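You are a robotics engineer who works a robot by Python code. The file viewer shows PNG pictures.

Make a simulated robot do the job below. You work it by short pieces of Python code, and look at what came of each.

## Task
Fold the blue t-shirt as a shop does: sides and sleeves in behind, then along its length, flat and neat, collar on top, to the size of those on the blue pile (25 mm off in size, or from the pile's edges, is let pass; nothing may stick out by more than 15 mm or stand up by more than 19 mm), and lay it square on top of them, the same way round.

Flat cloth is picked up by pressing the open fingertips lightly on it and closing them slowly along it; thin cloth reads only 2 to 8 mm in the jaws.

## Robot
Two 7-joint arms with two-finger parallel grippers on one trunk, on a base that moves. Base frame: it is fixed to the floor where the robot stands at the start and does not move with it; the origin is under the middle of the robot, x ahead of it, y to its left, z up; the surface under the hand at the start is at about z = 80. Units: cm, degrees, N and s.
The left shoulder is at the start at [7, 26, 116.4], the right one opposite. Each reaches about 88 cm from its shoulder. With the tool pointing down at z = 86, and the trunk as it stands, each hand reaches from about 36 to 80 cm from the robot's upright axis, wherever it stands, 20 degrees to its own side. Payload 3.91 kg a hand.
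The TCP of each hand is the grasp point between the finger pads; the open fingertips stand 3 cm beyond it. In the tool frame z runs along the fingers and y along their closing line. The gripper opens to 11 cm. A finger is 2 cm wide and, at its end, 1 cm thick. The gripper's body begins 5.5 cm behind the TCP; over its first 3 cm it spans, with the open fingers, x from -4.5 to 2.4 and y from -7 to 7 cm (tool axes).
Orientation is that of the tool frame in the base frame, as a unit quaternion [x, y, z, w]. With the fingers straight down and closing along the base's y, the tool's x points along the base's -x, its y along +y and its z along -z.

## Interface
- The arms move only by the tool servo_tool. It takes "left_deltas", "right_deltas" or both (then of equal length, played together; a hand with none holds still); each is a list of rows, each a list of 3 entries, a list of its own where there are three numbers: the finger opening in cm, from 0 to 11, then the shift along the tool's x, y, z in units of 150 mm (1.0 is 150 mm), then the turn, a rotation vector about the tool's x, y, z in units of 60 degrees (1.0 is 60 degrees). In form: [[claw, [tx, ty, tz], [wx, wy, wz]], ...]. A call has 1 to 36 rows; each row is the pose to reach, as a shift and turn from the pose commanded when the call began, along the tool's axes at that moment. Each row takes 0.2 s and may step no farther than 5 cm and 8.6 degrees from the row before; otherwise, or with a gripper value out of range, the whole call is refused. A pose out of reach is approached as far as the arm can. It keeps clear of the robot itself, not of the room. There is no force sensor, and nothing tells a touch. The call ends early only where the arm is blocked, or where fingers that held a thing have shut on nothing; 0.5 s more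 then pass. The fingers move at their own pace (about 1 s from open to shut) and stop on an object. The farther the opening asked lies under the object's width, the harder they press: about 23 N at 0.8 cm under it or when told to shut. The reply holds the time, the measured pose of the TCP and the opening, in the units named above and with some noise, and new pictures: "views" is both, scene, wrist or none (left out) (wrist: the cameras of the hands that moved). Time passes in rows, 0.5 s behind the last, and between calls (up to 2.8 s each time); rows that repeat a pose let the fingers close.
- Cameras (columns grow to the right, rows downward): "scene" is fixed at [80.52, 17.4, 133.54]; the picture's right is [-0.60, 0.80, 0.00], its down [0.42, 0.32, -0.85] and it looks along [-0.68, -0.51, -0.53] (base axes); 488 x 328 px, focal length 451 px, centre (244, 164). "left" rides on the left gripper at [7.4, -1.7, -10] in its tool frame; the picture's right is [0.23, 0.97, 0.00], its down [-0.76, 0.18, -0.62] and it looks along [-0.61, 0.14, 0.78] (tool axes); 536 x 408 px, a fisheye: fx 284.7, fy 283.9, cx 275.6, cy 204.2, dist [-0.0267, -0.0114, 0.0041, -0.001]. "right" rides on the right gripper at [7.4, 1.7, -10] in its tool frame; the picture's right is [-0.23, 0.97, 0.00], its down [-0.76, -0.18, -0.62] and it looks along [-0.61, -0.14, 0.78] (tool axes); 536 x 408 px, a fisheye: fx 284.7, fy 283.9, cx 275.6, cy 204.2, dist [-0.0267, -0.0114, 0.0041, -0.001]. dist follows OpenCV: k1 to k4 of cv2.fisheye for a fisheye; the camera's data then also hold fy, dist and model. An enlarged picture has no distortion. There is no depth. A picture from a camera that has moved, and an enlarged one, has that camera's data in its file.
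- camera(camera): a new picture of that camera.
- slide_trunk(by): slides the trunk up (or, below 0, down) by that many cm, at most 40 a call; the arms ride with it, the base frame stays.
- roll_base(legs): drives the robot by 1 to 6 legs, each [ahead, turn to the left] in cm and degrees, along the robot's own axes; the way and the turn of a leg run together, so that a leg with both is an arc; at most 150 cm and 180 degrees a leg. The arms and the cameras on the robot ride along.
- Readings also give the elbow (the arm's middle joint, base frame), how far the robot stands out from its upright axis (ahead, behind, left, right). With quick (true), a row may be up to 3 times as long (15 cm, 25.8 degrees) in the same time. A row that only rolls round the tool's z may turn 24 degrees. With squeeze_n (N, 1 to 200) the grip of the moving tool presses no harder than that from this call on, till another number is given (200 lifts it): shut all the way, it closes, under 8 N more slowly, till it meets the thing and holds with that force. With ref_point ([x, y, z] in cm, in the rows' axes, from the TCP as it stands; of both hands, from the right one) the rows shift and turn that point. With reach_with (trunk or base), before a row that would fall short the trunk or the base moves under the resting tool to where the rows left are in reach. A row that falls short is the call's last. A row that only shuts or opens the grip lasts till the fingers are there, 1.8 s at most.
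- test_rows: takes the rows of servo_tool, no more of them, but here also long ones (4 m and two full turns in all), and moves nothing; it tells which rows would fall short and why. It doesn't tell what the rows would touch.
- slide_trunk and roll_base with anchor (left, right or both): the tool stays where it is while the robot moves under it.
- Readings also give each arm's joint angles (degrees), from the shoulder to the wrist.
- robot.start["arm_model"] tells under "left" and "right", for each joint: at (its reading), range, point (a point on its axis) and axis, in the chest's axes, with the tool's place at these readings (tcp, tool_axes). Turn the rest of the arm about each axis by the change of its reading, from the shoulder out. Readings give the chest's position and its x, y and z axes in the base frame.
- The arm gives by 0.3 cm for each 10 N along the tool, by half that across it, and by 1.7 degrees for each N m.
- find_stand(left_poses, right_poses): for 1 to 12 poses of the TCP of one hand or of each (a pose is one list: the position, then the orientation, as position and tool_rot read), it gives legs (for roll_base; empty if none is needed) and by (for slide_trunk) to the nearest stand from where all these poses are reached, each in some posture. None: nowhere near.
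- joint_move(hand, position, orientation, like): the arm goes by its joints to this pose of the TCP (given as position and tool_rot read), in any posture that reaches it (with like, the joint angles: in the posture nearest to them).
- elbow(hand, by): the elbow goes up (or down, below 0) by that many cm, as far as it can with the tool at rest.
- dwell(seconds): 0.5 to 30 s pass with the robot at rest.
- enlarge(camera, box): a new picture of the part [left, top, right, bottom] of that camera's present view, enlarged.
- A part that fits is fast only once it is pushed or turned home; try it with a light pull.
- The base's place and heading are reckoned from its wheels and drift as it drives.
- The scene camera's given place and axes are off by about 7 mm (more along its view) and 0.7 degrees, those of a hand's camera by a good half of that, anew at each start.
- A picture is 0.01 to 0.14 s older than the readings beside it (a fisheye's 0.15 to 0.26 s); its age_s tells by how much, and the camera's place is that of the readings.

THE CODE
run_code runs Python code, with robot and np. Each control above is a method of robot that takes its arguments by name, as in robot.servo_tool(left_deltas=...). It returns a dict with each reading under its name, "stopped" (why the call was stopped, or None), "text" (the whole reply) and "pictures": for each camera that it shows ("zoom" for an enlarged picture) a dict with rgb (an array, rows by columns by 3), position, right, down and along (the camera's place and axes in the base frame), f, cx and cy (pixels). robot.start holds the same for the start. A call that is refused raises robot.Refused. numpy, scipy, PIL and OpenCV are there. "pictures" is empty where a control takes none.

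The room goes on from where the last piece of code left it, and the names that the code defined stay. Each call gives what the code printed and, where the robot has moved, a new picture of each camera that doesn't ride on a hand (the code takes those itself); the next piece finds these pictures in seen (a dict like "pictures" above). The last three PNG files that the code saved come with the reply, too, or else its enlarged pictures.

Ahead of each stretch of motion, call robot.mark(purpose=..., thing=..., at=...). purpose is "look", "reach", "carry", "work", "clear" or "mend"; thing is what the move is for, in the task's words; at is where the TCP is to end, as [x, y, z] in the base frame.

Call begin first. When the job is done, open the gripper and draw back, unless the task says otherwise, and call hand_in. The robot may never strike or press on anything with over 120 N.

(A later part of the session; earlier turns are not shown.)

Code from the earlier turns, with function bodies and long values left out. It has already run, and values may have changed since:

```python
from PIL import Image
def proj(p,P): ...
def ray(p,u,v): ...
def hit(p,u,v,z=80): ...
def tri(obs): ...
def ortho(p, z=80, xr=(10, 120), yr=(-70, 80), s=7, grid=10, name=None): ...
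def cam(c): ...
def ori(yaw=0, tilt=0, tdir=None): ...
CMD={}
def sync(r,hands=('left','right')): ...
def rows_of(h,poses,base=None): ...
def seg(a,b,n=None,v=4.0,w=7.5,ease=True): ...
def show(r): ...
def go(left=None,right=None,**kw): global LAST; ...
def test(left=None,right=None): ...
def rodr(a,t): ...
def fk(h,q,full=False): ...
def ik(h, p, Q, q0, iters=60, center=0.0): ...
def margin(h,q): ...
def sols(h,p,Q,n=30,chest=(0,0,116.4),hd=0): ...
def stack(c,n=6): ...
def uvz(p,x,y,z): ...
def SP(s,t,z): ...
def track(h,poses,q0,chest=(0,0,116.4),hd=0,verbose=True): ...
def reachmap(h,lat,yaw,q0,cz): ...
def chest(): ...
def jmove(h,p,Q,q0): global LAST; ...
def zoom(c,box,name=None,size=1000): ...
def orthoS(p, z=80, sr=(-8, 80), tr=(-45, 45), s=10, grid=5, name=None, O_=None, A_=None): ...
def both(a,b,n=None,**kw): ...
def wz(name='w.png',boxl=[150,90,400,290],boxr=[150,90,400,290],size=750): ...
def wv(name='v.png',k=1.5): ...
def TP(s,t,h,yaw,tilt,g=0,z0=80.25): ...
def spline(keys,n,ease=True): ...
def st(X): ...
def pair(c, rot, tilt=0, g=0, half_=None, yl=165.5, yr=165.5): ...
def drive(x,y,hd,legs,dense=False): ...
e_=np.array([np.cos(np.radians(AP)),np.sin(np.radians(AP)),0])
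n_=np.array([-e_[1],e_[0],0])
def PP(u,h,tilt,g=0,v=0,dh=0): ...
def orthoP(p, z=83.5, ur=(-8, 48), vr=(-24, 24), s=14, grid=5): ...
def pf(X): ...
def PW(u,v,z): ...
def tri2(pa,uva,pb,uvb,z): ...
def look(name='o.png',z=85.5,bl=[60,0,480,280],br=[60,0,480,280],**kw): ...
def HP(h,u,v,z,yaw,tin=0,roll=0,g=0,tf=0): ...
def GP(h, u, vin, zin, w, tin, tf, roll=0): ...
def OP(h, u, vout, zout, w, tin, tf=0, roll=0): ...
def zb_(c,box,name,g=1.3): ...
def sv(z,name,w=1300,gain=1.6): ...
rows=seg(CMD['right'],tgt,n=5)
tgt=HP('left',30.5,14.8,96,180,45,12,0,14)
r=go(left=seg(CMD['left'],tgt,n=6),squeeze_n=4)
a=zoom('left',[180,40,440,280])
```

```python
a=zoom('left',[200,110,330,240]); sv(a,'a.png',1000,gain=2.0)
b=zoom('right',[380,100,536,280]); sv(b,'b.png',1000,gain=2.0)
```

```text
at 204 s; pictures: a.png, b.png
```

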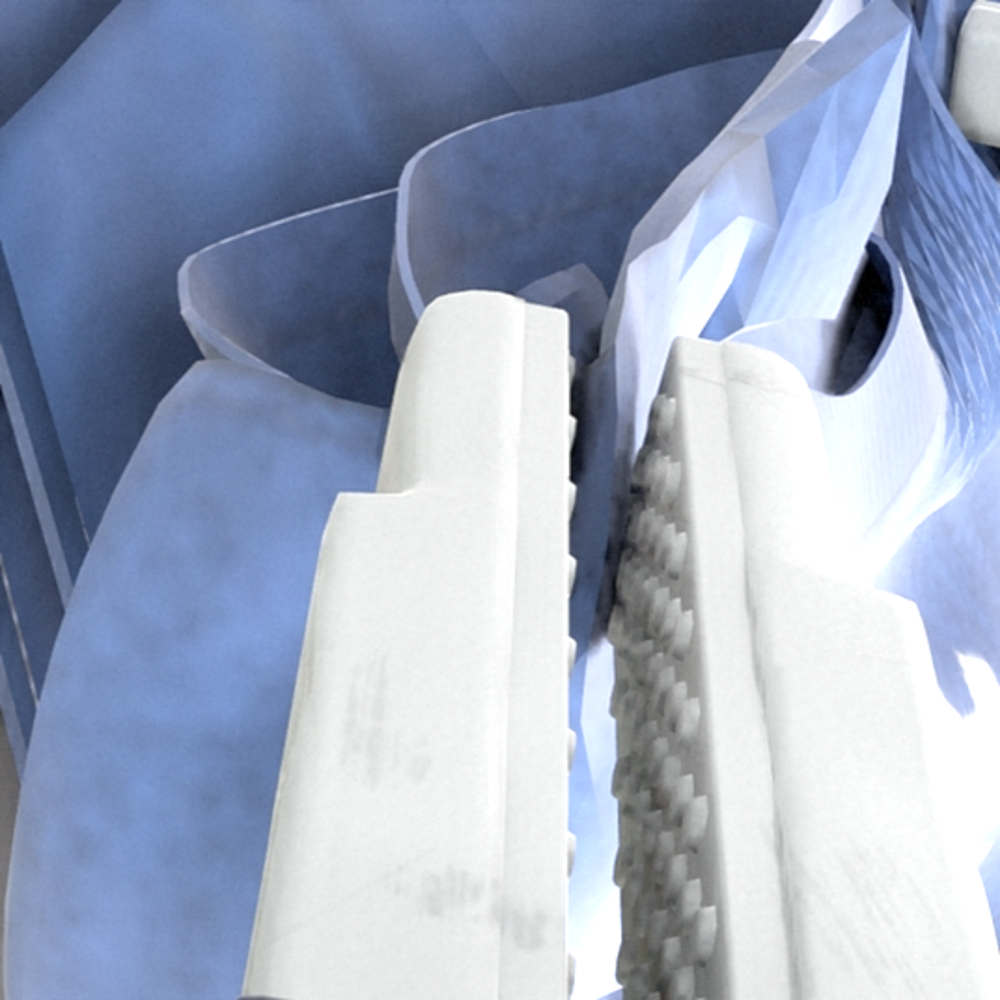

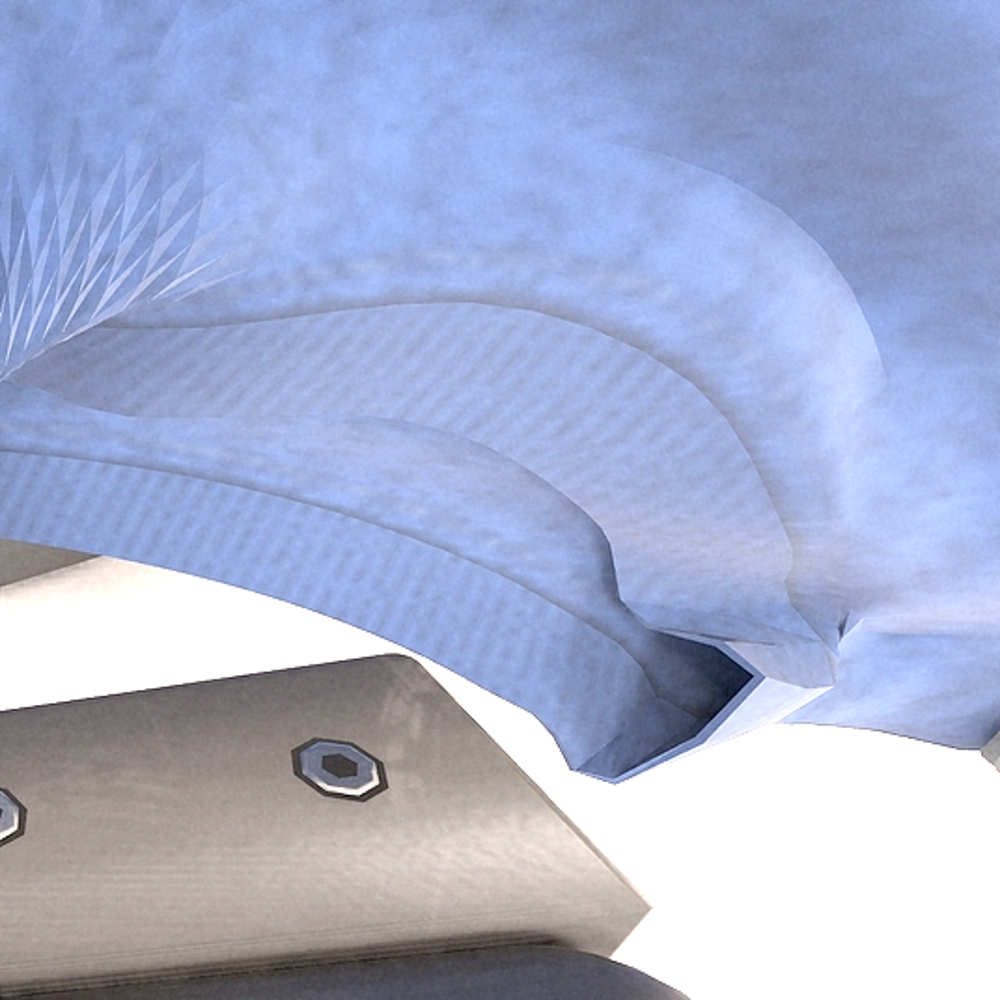

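```python
def SH(u,v,z,tin,roll,tf,g=0,v0=0):
    return (HP('left',u,v0+v,z,180,tin,roll,g,tf),HP('right',u,v0-v,z,0,tin,-roll,g,tf))
L1=HP('left',29,14,96.5,180,45,18,0,14); R1=HP('right',28,-7,91,0,28,-14,0,18)
L2,R2=SH(25,12.5,99,42,30,16)
rl=seg(CMD['left'],L1,n=3,ease=False)+seg(L1,L2,n=4,ease=False)
rr=seg(CMD['right'],R1,n=3,ease=False)+seg(R1,R2,n=4,ease=False)
test(left=rl,right=rr)
robot.mark(purpose='mend',thing='blue t-shirt (lift the collar half)',at=list(map(float,L2[0])))
r=go(left=rl,right=rr,squeeze_n=200)
wv(); a=zoom('left',[130,20,430,300]); sv(a,'a.png',1100)
```

```text
every row is in reach
t 206.5 stopped None
  left [83.45, 60.53, 101.02] [0.853, -0.357, 0.192, 0.329] g 0.47 J [97.7, 27.8, -114.4, 88.0, -24.1, 9.2, -51.6] el [70.7, 99.2, 127.7]
  right [78.68, 31.79, 101.12] [-0.216, 0.901, 0.29, 0.24] g 0.48 J [82.7, 28.6, -75.2, 49.4, -71.7, 26.1, 69.5] el [46.5, 20.1, 120.71]
  base [18.95, 72.01, -17.3] chest [18.98, 71.91, 124.27]
at 207 s; pictures: scene, v.png, a.png
```

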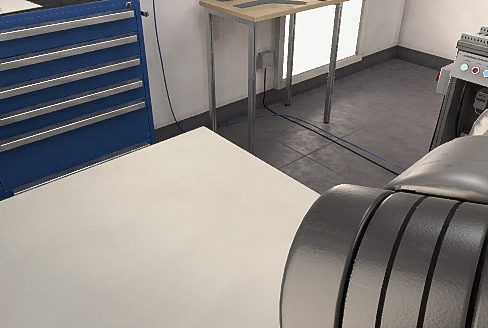

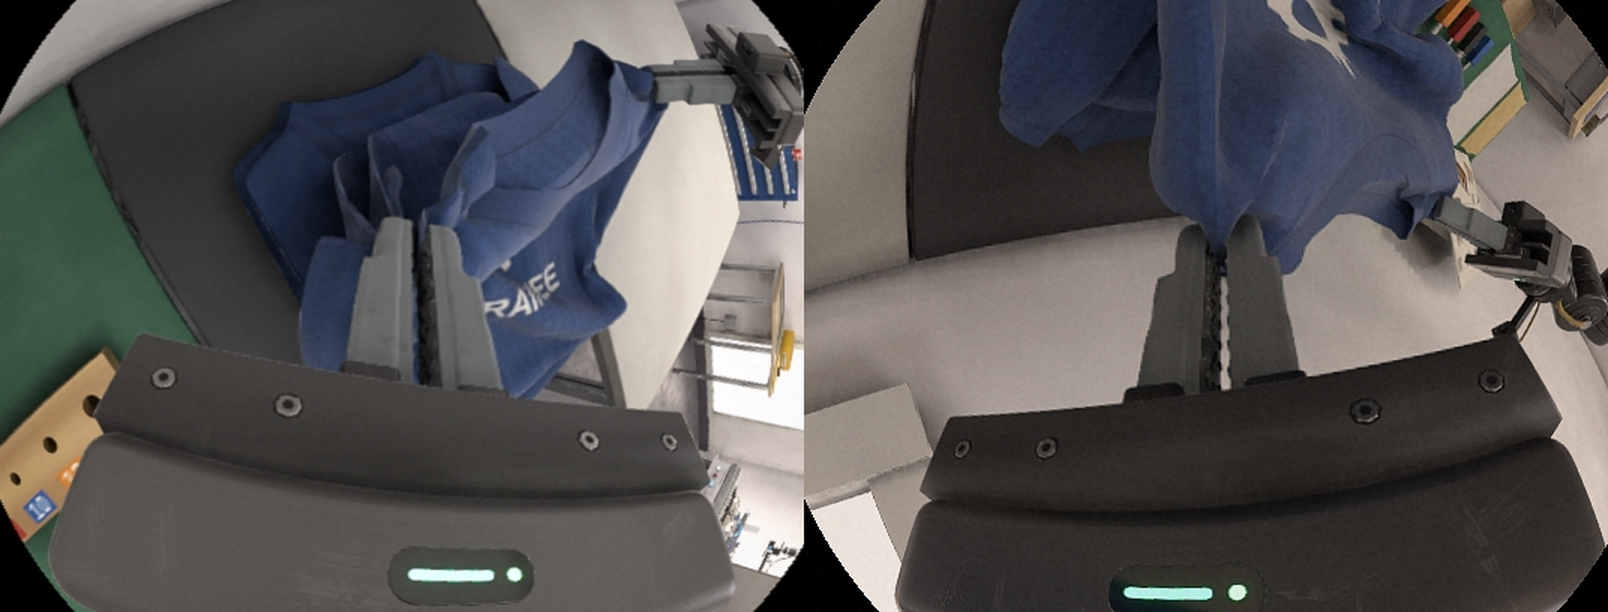

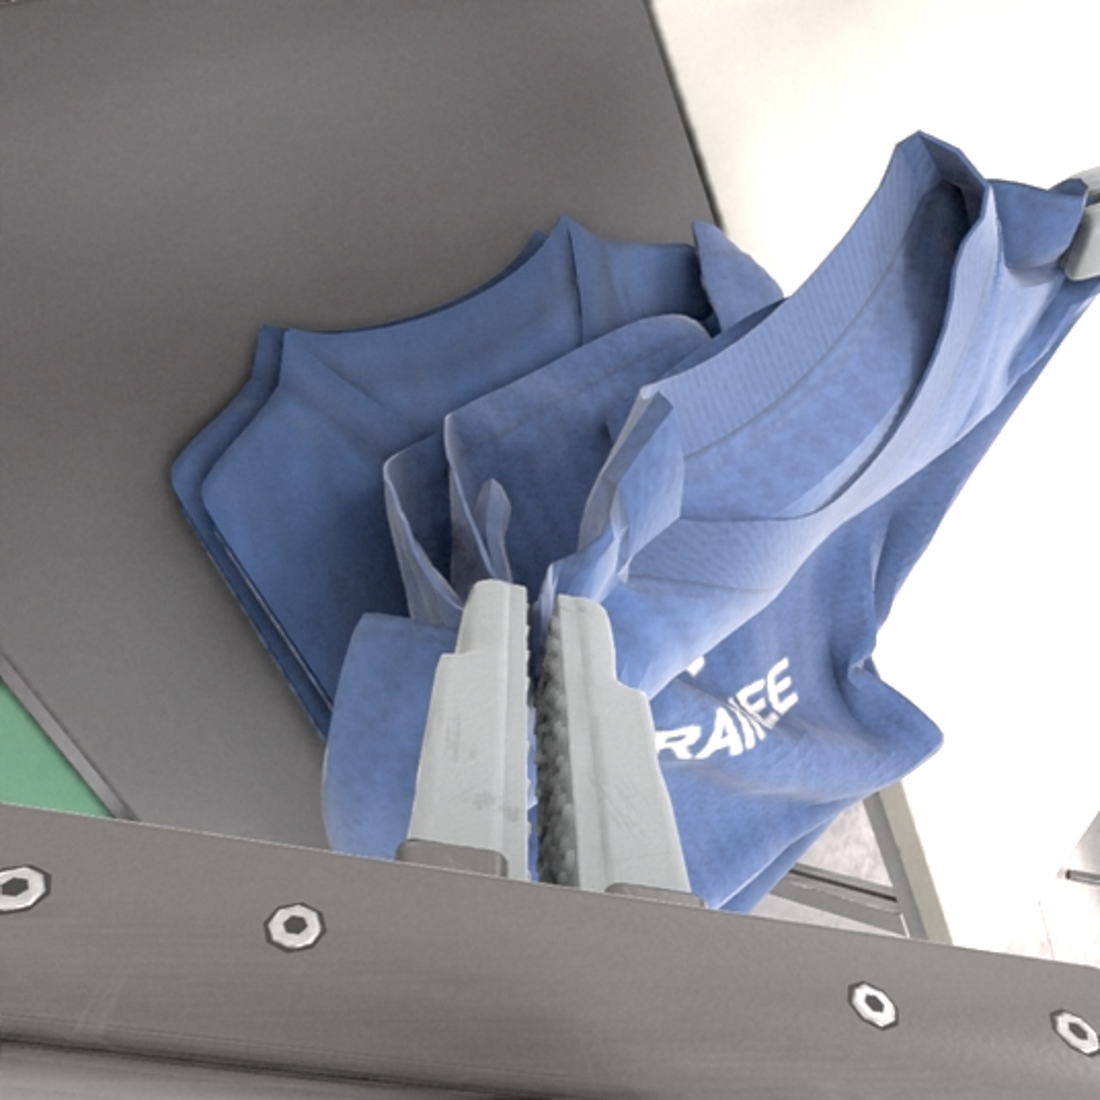

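```python
a=zoom('left',[210,100,320,210]); sv(a,'a.png',1000,gain=1.8)
A1=zoom('left',[130,20,430,300])
Image.fromarray(np.clip(orthoP(A1,z=84.5)*1.6,0,255).astype(np.uint8)).save('o.png')
b=zoom('right',[60,0,460,220]); sv(b,'b.png',1100,gain=1.8)
print(pf(A1['position']),pf(b['position']))
```

```text
[ 28.9  19.8 111.6] [ 15.8 -22.9 105. ]
at 208 s; pictures: a.png, o.png, b.png
```

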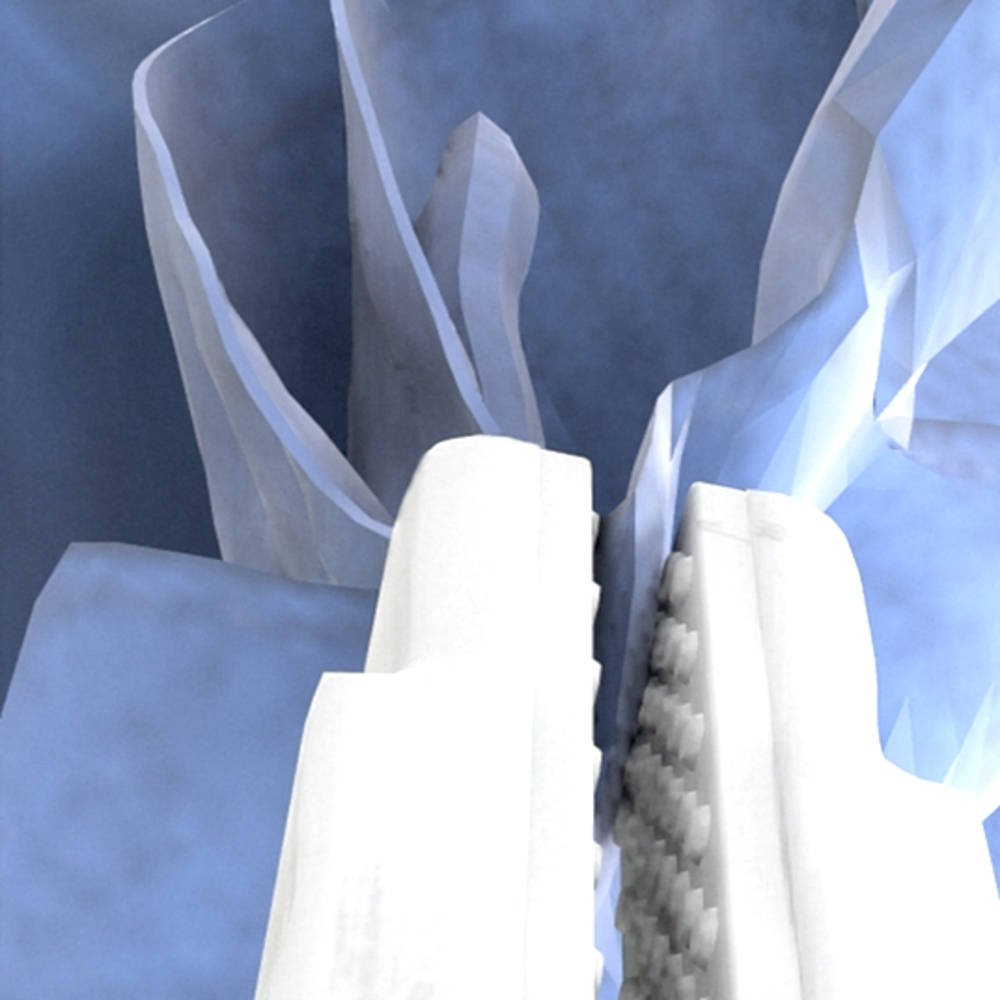

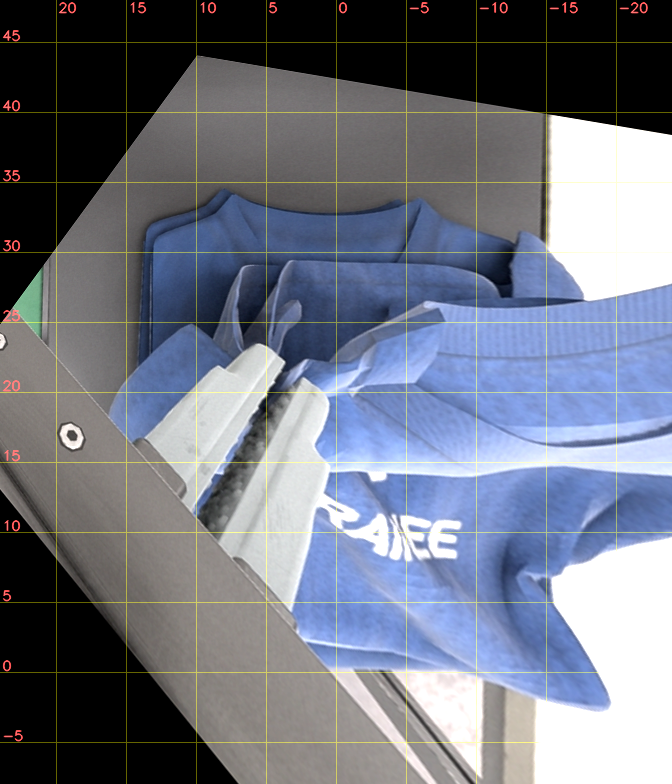

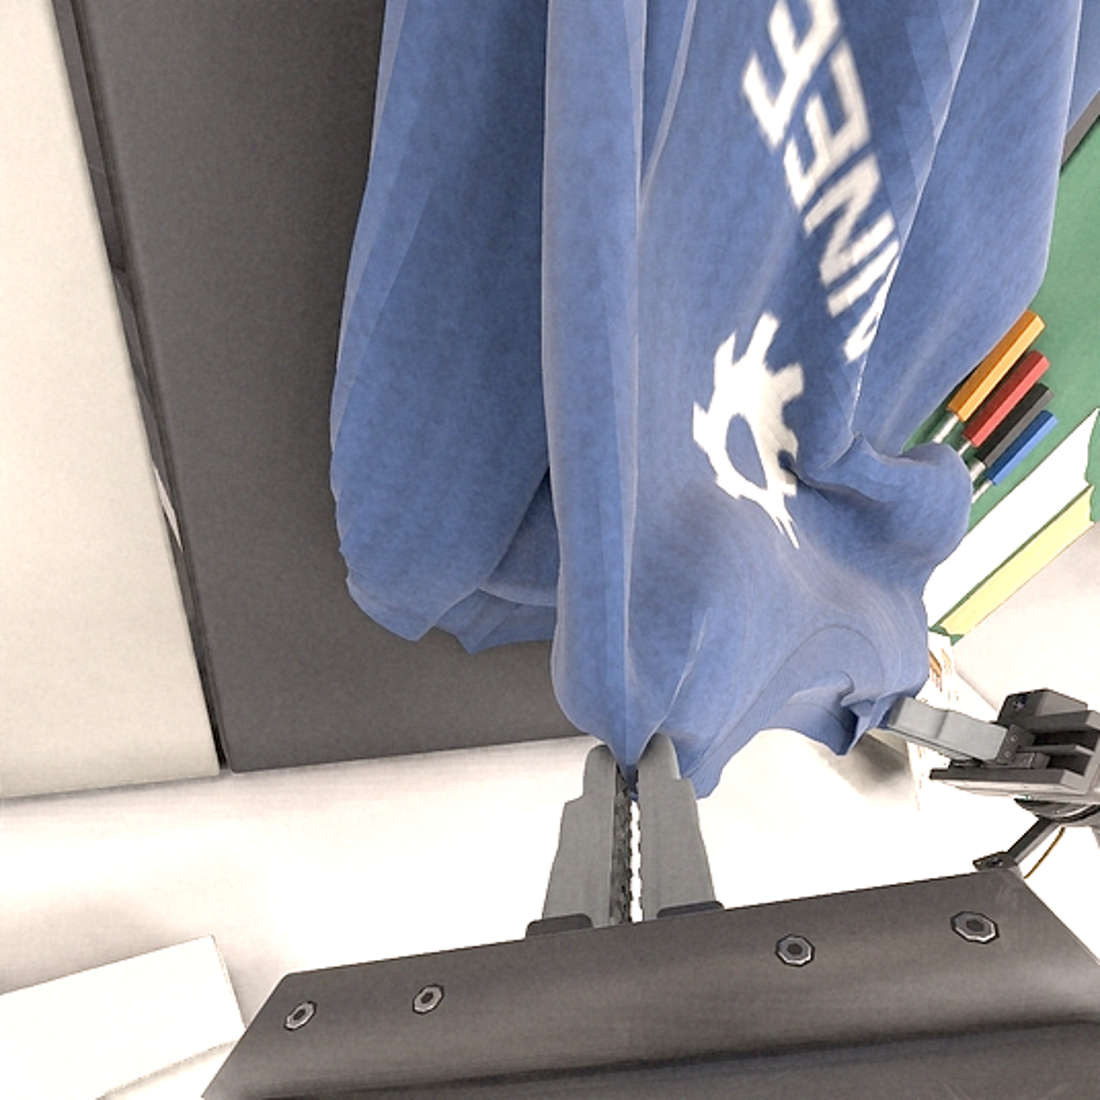

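```python
L2=HP('left',21,12,103,180,48,45,0,10); R2=HP('right',21,-12,103,0,48,-100,0,8)
m=both(L2,R2,n=8,ease=True)
try:
    test(**m)
except Exception as e: print(e)
def campos(h,P):
    off=[7.4,-1.7,-10] if h=='left' else [7.4,1.7,-10]
    al=[-0.61,0.14,0.78] if h=='left' else [-0.61,-0.14,0.78]
    d=P[1].apply(al)
    return pf(P[0]+P[1].apply(off)), np.round([d@e_,d@n_,d[2]],2)
for ro in (60,90,110,130,150): print(ro,campos('right',HP('right',21,-12,103,0,48,-ro,0,8)))
print(campos('left',L2))
```

```text
every row is in reach
60 (array([ 15.2, -25.4, 106.8]), array([ 0.45,  0.89, -0.12]))
90 (array([ 18.9, -26.6, 105.9]), array([ 0.15,  0.99, -0.05]))
110 (array([ 21.5, -26.7, 106.2]), array([-0.07,  1.  , -0.07]))
130 (array([ 23.9, -26.2, 107.1]), array([-0.27,  0.95, -0.15]))
150 (array([ 25.8, -25.1, 108.6]), array([-0.43,  0.86, -0.27]))
(array([ 25.3,  19. , 115.6]), array([-0.39, -0.36, -0.85]))
at 208 s; pictures: scene
```

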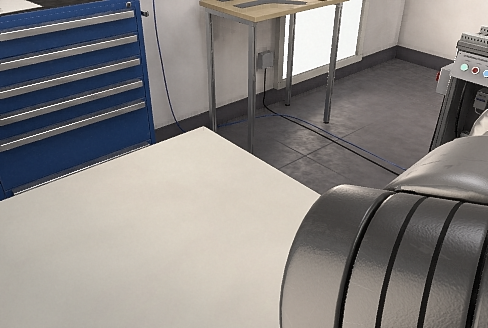

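```python
L2=HP('left',20,12,103,180,45,25,0,-18); R2=HP('right',20,-12,103,0,45,-125,0,0)
print(campos('left',L2),campos('right',R2))
m=both(L2,R2,n=9)
try:
    t=test(**m)
except Exception as e:
    print(e)
    m=both(L2,R2,n=16); t=test(**m)
```

```text
(array([ 30.2,  20.1, 110.5]), array([-0.78, -0.46, -0.42])) (array([ 22.9, -26.2, 107.2]), array([-0.24,  0.96, -0.14]))
every row is in reach
at 208 s; pictures: scene
```

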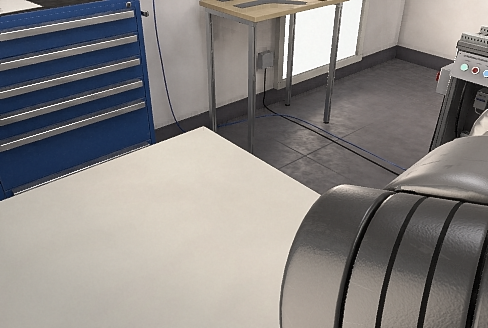

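```python
L2=HP('left',24,12,100.5,180,45,25,0,-12); R2=HP('right',23,-12,101,0,42,-125,0,0)
m=both(L2,R2,n=9)
t=test(**m)
if 'every row is in reach' in t['text']:
    robot.mark(purpose='look',thing='blue t-shirt (underside of the collar half)',at=list(map(float,L2[0])))
    r=go(**m)
    wv()
    a=zoom('left',[110,0,430,280]); sv(a,'a.png',1100,gain=1.8)
    b=zoom('right',[130,0,450,280]); sv(b,'b.png',1100,gain=1.8)
```

```text
every row is in reach
Traceback (most recent call last):
  File "code86", line 6, in <module>
    r=go(**m)
  File "code4", line 45, in go
    r=robot.servo_tool(**a,**kw); LAST=r
Refused: row 3 steps farther than a row can; nothing moved
at 208 s; pictures: scene
```

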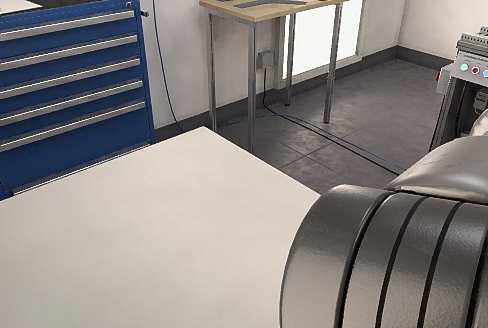

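```python
m=both(L2,R2)
print(len(m['left']))
r=go(**m)
wv()
a=zoom('left',[110,0,430,280]); sv(a,'a.png',1100,gain=1.8)
b=zoom('right',[130,0,450,280]); sv(b,'b.png',1100,gain=1.8)
```

```text
15
t 211.9 stopped None
  left [83.27, 60.13, 102.64] [0.888, -0.234, -0.043, 0.393] g 0.47 J [95.5, 21.9, -110.0, 67.7, -34.5, 41.4, -36.8] el [71.0, 95.2, 126.7]
  right [77.33, 32.48, 103.25] [0.79, -0.498, -0.138, -0.33] g 0.48 J [96.9, 22.8, -113.3, 47.0, -57.3, 57.4, -3.4] el [48.9, 23.0, 127.4]
  base [18.95, 72.01, -17.3] chest [18.92, 71.88, 124.27]
at 212 s; pictures: scene, v.png, a.png, b.png
```

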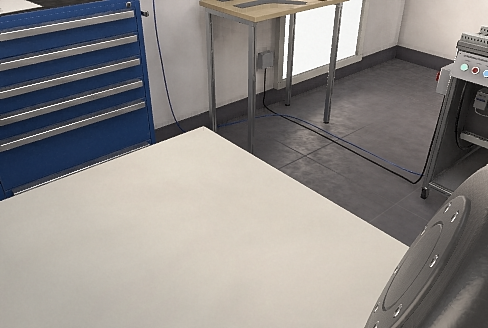

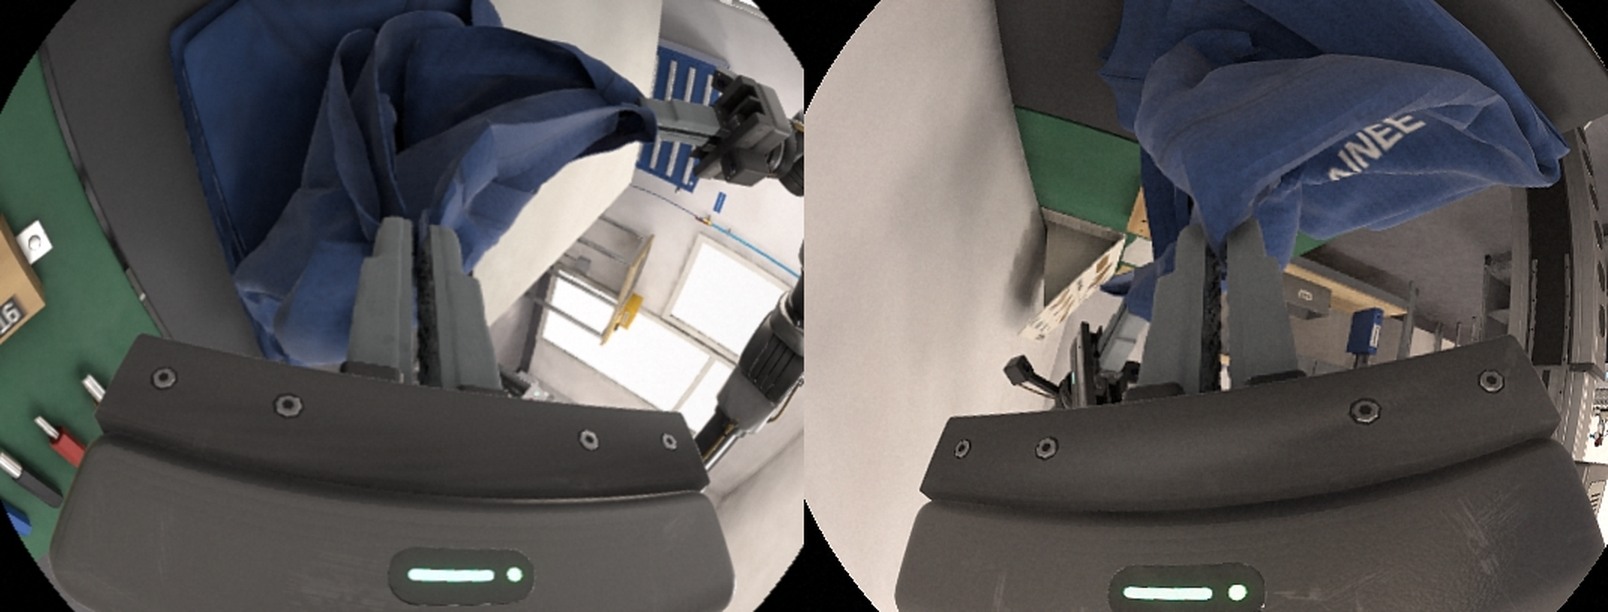

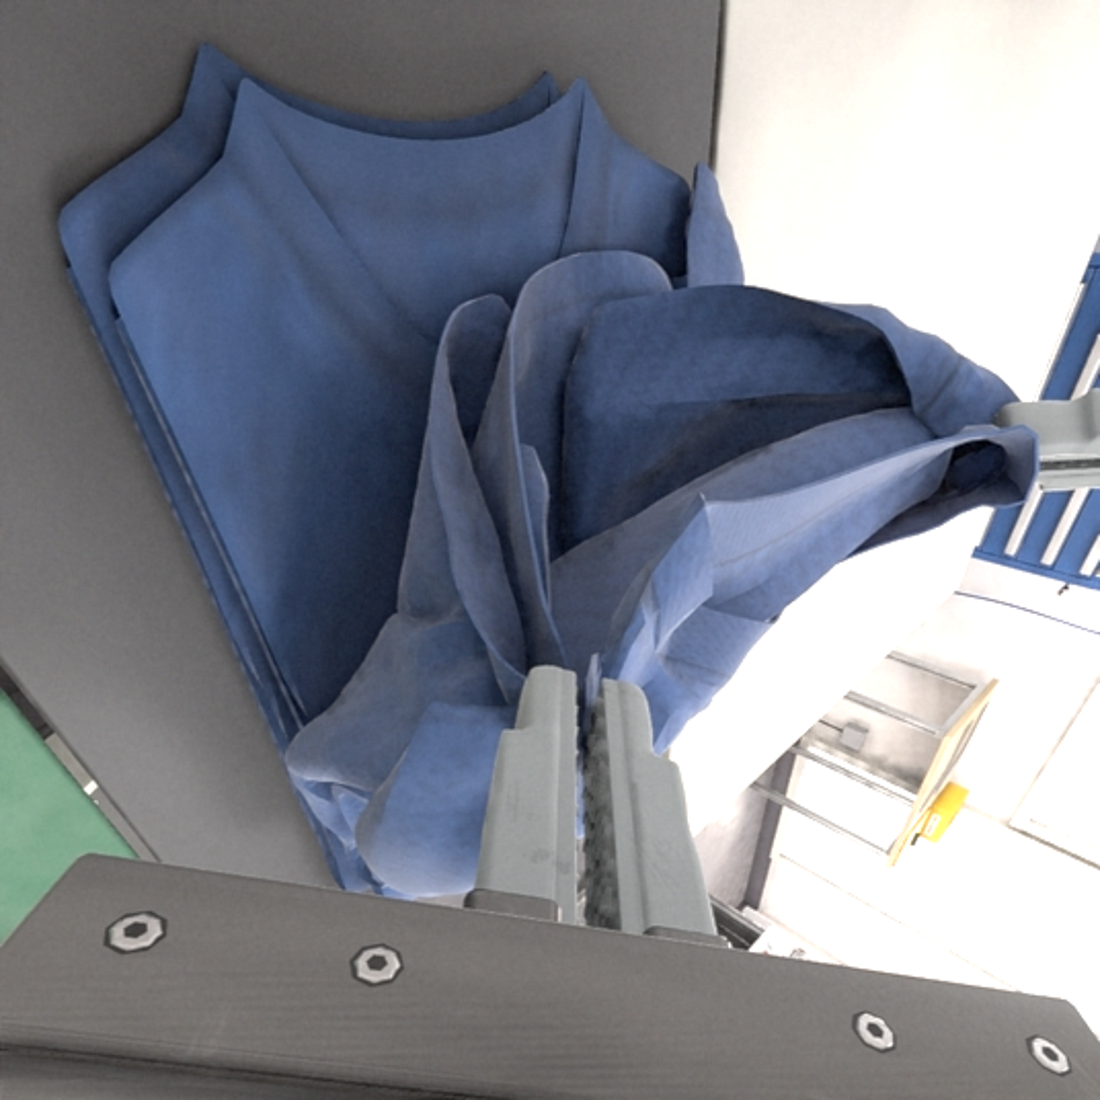

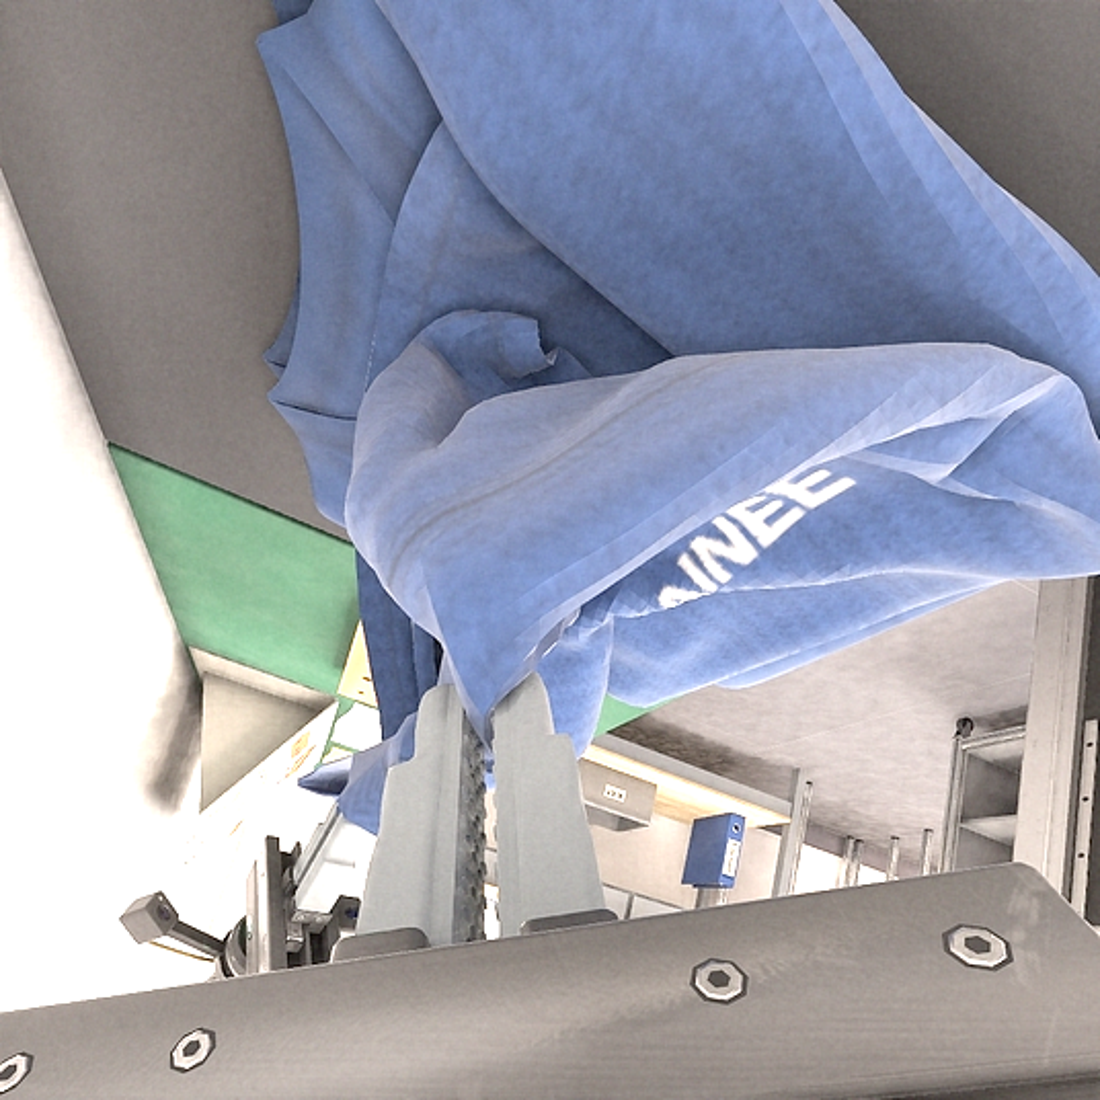

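```python
A2=a;B2=b
def hp(p,x,y,z,W=1100):
    k=p['rgb'].shape[1]/W
    return pf(hit(p,x*k,y*k,z))
for q in [(460,310),(440,340),(400,610),(290,760),(345,885),(540,270),(660,270),(705,165),(110,275),(245,80),(582,80),(690,190)]:
    print(q,hp(A2,*q,84.3))
c=zoom('left',[140,150,290,280]); sv(c,'a.png',1000,gain=1.8)
d=zoom('right',[330,0,536,180]); sv(d,'b.png',1000,gain=1.8)
```

```text
(460, 310) [28.3  1.2 84.3]
(440, 340) [27.6  2.3 84.3]
(400, 610) [18.3  7.2 84.3]
(290, 760) [14.2 14.5 84.3]
(345, 885) [ 5.3 15.  84.3]
(540, 270) [28.9 -3.2 84.3]
(660, 270) [ 27.8 -11.1  84.3]
(705, 165) [ 31.2 -14.2  84.3]
(110, 275) [31.  12.8 84.3]
(245, 80) [34.4  7.2 84.3]
(582, 80) [34.  -6.1 84.3]
(690, 190) [ 30.4 -13.1  84.3]
at 212 s; pictures: a.png, b.png
```

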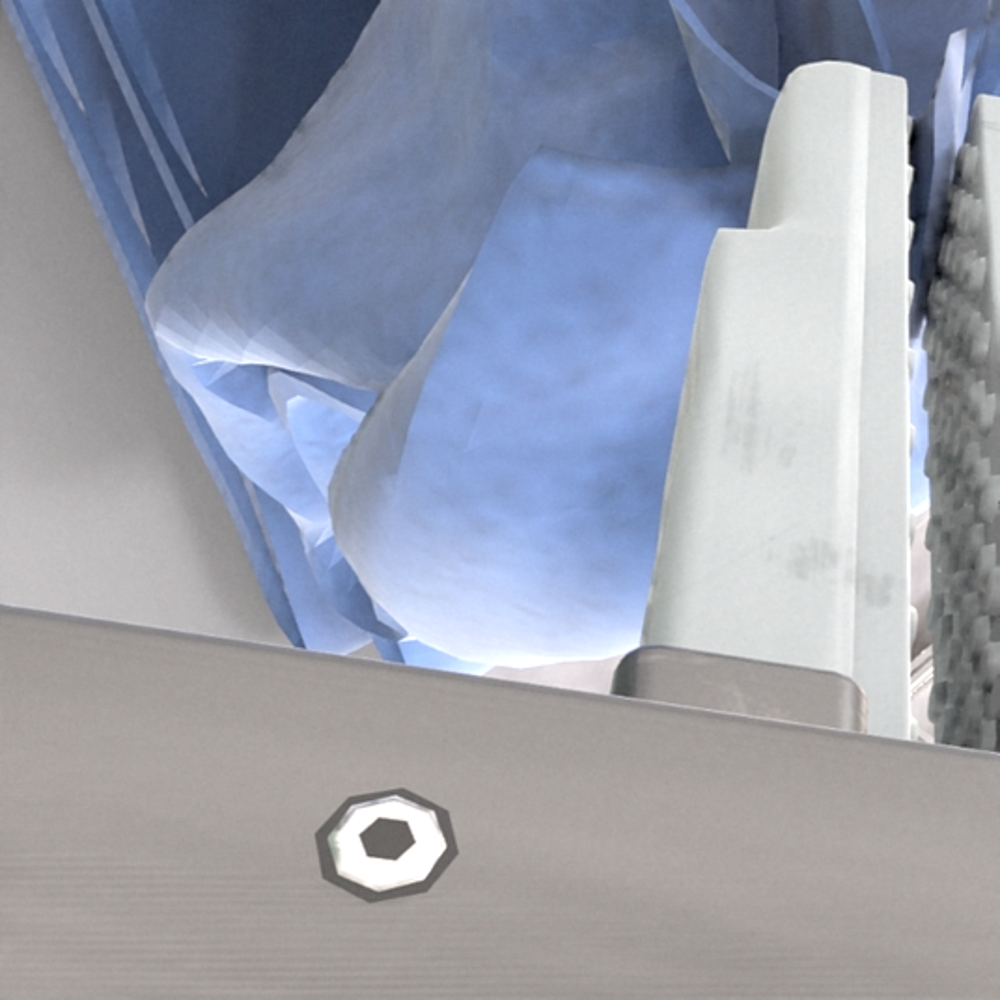

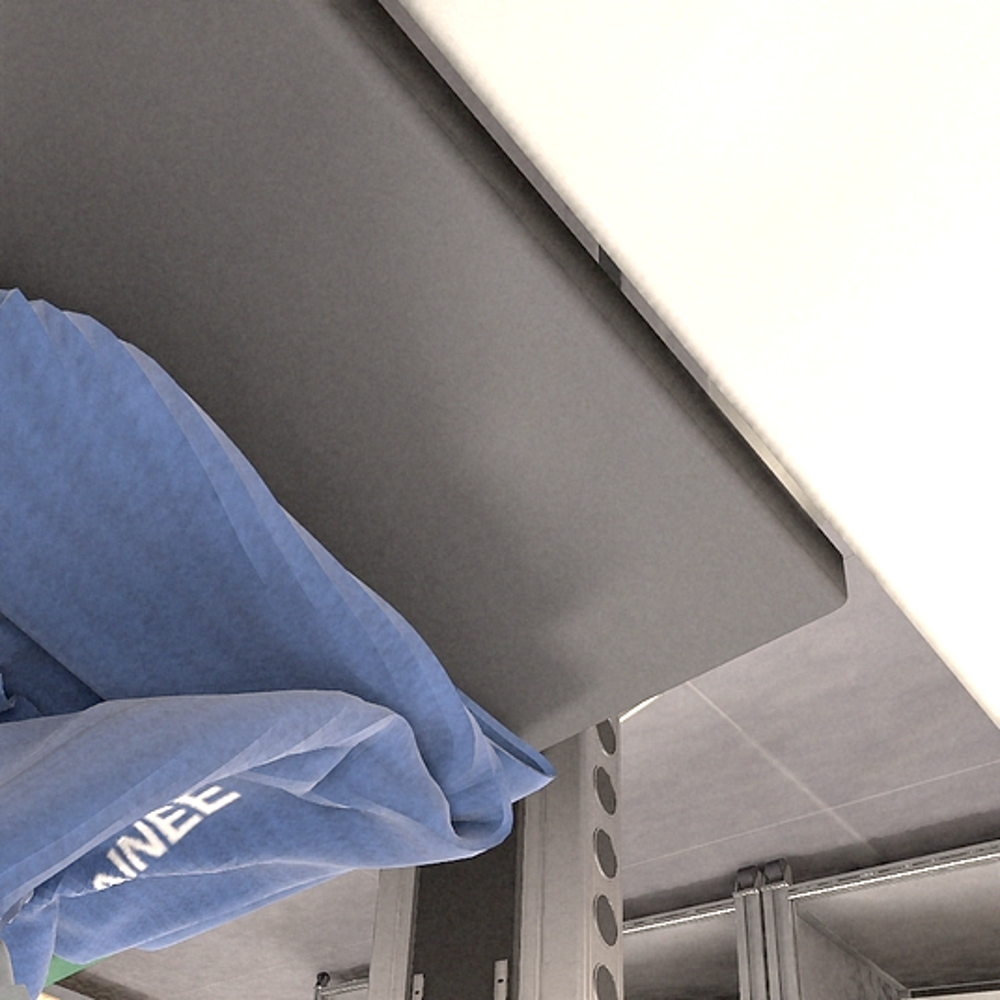

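```python
def path(h,keys,n,ease=True):
    # keys: (u,v,z,tin,roll,tf), first key = present pose
    from scipy.interpolate import PchipInterpolator
    K=np.array(keys,float); d=np.r_[0,np.cumsum(np.maximum(np.linalg.norm(np.diff(K[:,:3],axis=0),axis=1)/4,np.linalg.norm(np.diff(K[:,3:6],axis=0),axis=1)/7.5)+1e-3)]; d/=d[-1]
    t=np.arange(1,n+1)/n
    if ease: t=0.7*t+0.3*(3*t*t-2*t**3)
    P=PchipInterpolator(d,K)(np.clip(t,0,1))
    return [HP(h,p[0],p[1],p[2],180 if h=='left' else 0,p[3],p[4],p[6] if len(p)>6 else 0,p[5]) for p in P]
def steps(h,rows):
    P=[CMD[h]]+rows
    return round(max(np.linalg.norm(a[0]-b[0]) for a,b in zip(P,P[1:])),2), round(max(np.degrees((a[1].inv()*b[1]).magnitude()) for a,b in zip(P,P[1:])),2)
n=17
rl=path('left',[(24,12,100.5,45,25,-12),(27,17.5,96,45,20,-2),(29,20.5,89.5,45,12,6)],n)
rr=path('right',[(23,-12,101,42,-125,0),(22.5,-3,98,32,-70,8),(23.5,4,91,20,-20,14)],n)
print(steps('left',rl),steps('right',rr))
t=test(left=rl,right=rr)
if 'every row is in reach' in t['text']:
    robot.mark(purpose='mend',thing='blue t-shirt (lay the hem half back down)',at=list(map(float,rl[-1][0])))
    r=go(left=rl,right=rr)
    wv()
    a=zoom('left',[110,0,430,280]); sv(a,'a.png',1100,gain=1.8)
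```

```text
(np.float64(0.96), np.float64(0.9)) (np.float64(1.34), np.float64(6.8))
every row is in reach
t 216.6 stopped None
  left [88.92, 67.76, 91.66] [0.902, -0.192, 0.058, 0.382] g 0.47 J [84.7, 28.8, -111.9, 63.9, -25.4, 31.7, -45.9] el [70.5, 99.8, 119.9]
  right [79.91, 49.36, 93.79] [-0.113, 0.971, 0.137, 0.16] g 0.47 J [79.8, 11.9, -81.5, 65.2, -67.5, -6.0, 108.7] el [52.2, 29.6, 118.1]
  base [18.95, 72.01, -17.3] chest [18.92, 71.87, 124.26]
at 217 s; pictures: scene, v.png, a.png
```

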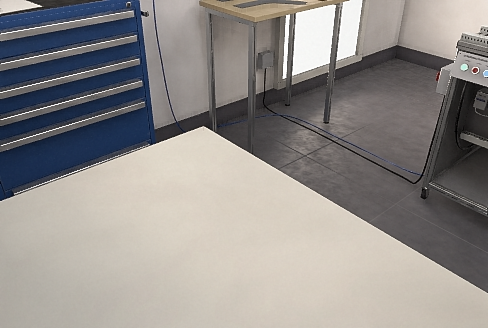

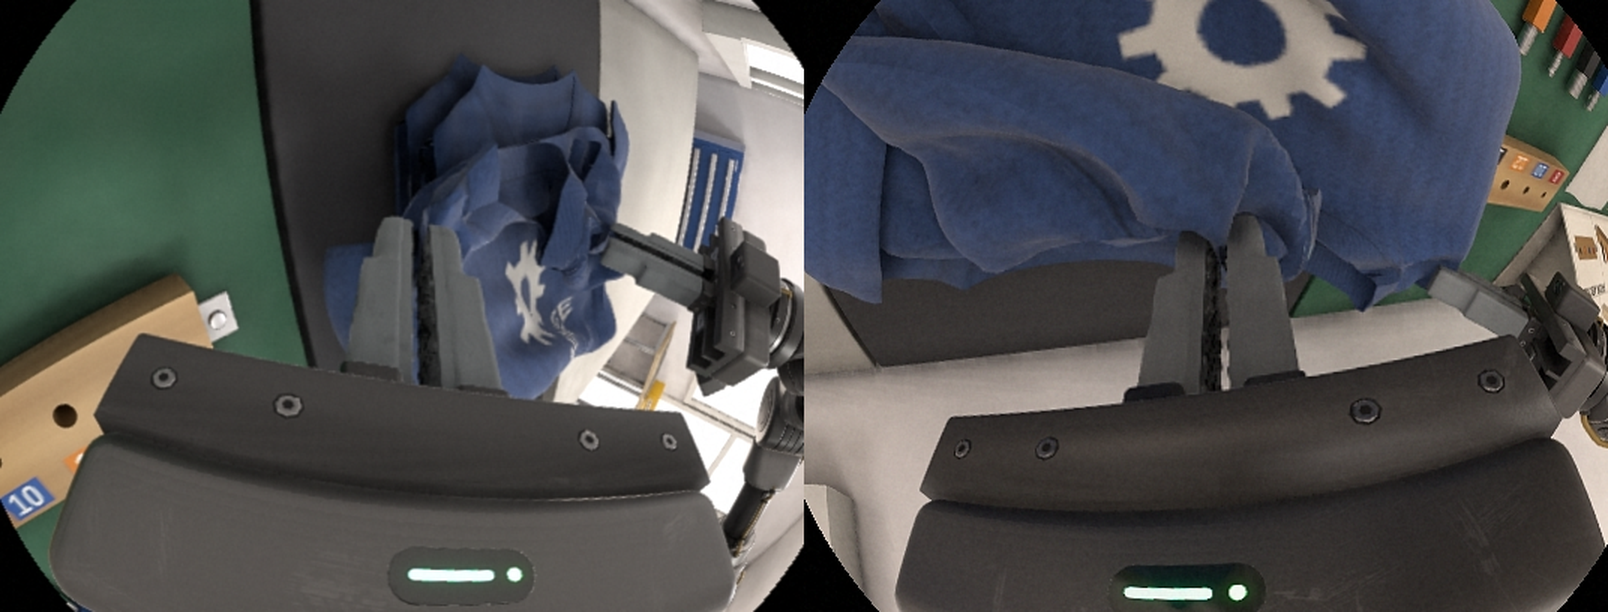

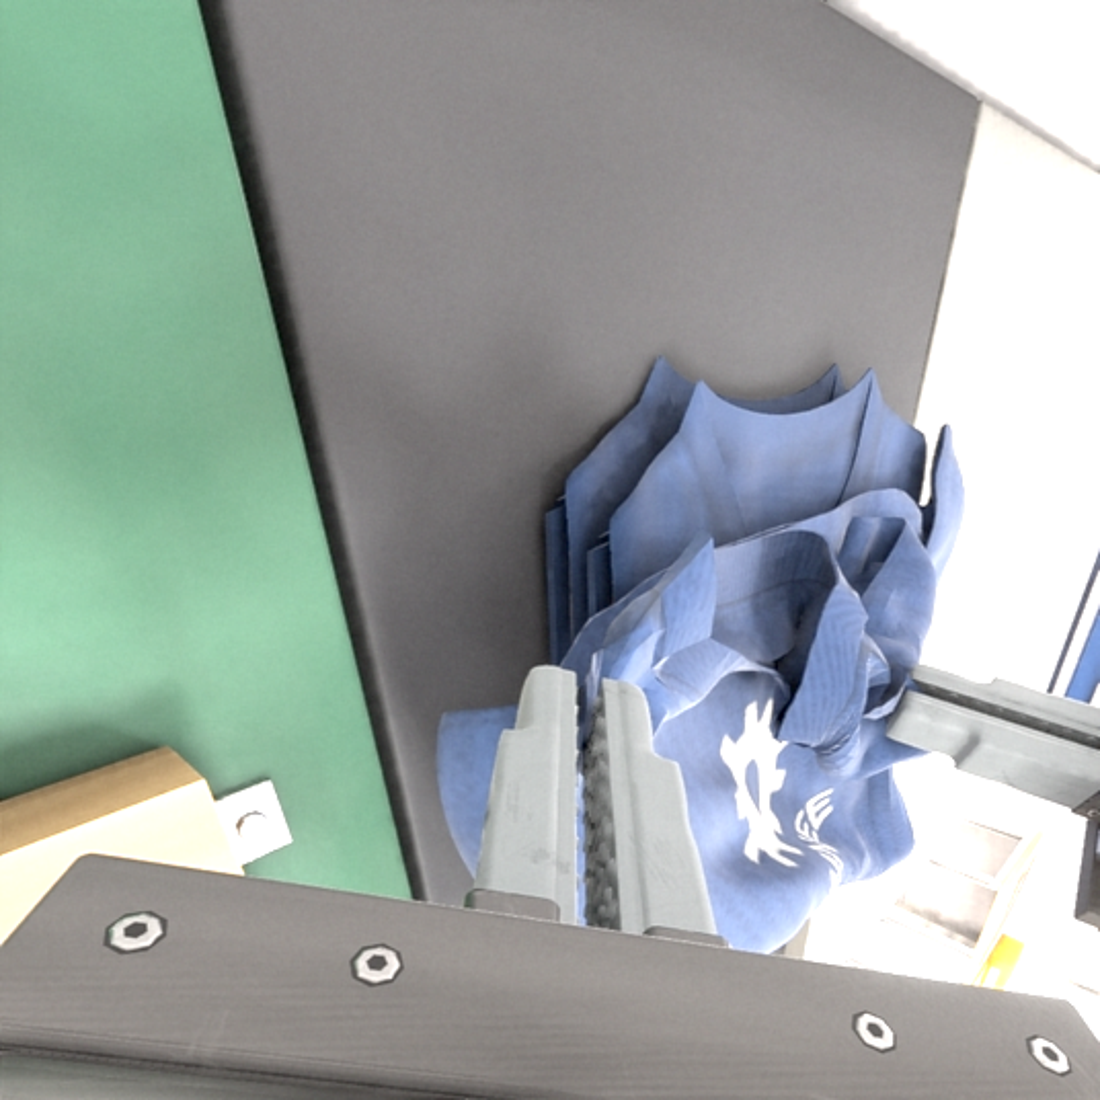

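```python
L2=HP('left',29,22.3,89,180,45,12,0,6); R2=HP('right',24,3.0,85.8,0,14,-15,0,14)
m=both(L2,R2,n=5)
robot.mark(purpose='mend',thing='blue t-shirt (pin the hem half)',at=list(map(float,R2[0])))
r=go(**m)
print('lag',np.array(r['right_position'])-R2[0])
wv()
a=zoom('left',[200,60,440,270]); sv(a,'a.png',1100,gain=1.8)
```

```text
t 219.0 stopped None
  left [89.21, 69.48, 91.09] [0.902, -0.192, 0.058, 0.382] g 0.47 J [84.2, 30.2, -112.3, 63.5, -25.1, 32.8, -47.2] el [70.4, 100.8, 119.7]
  right [80.27, 48.6, 88.7] [-0.064, 0.983, 0.093, 0.143] g 0.48 J [76.8, 8.2, -84.4, 58.2, -66.2, -10.7, 110.4] el [52.7, 32.0, 115.9]
  base [18.95, 72.01, -17.3] chest [18.89, 71.88, 124.27]
lag [0.01 0.02 0.08]
at 219 s; pictures: scene, v.png, a.png
```

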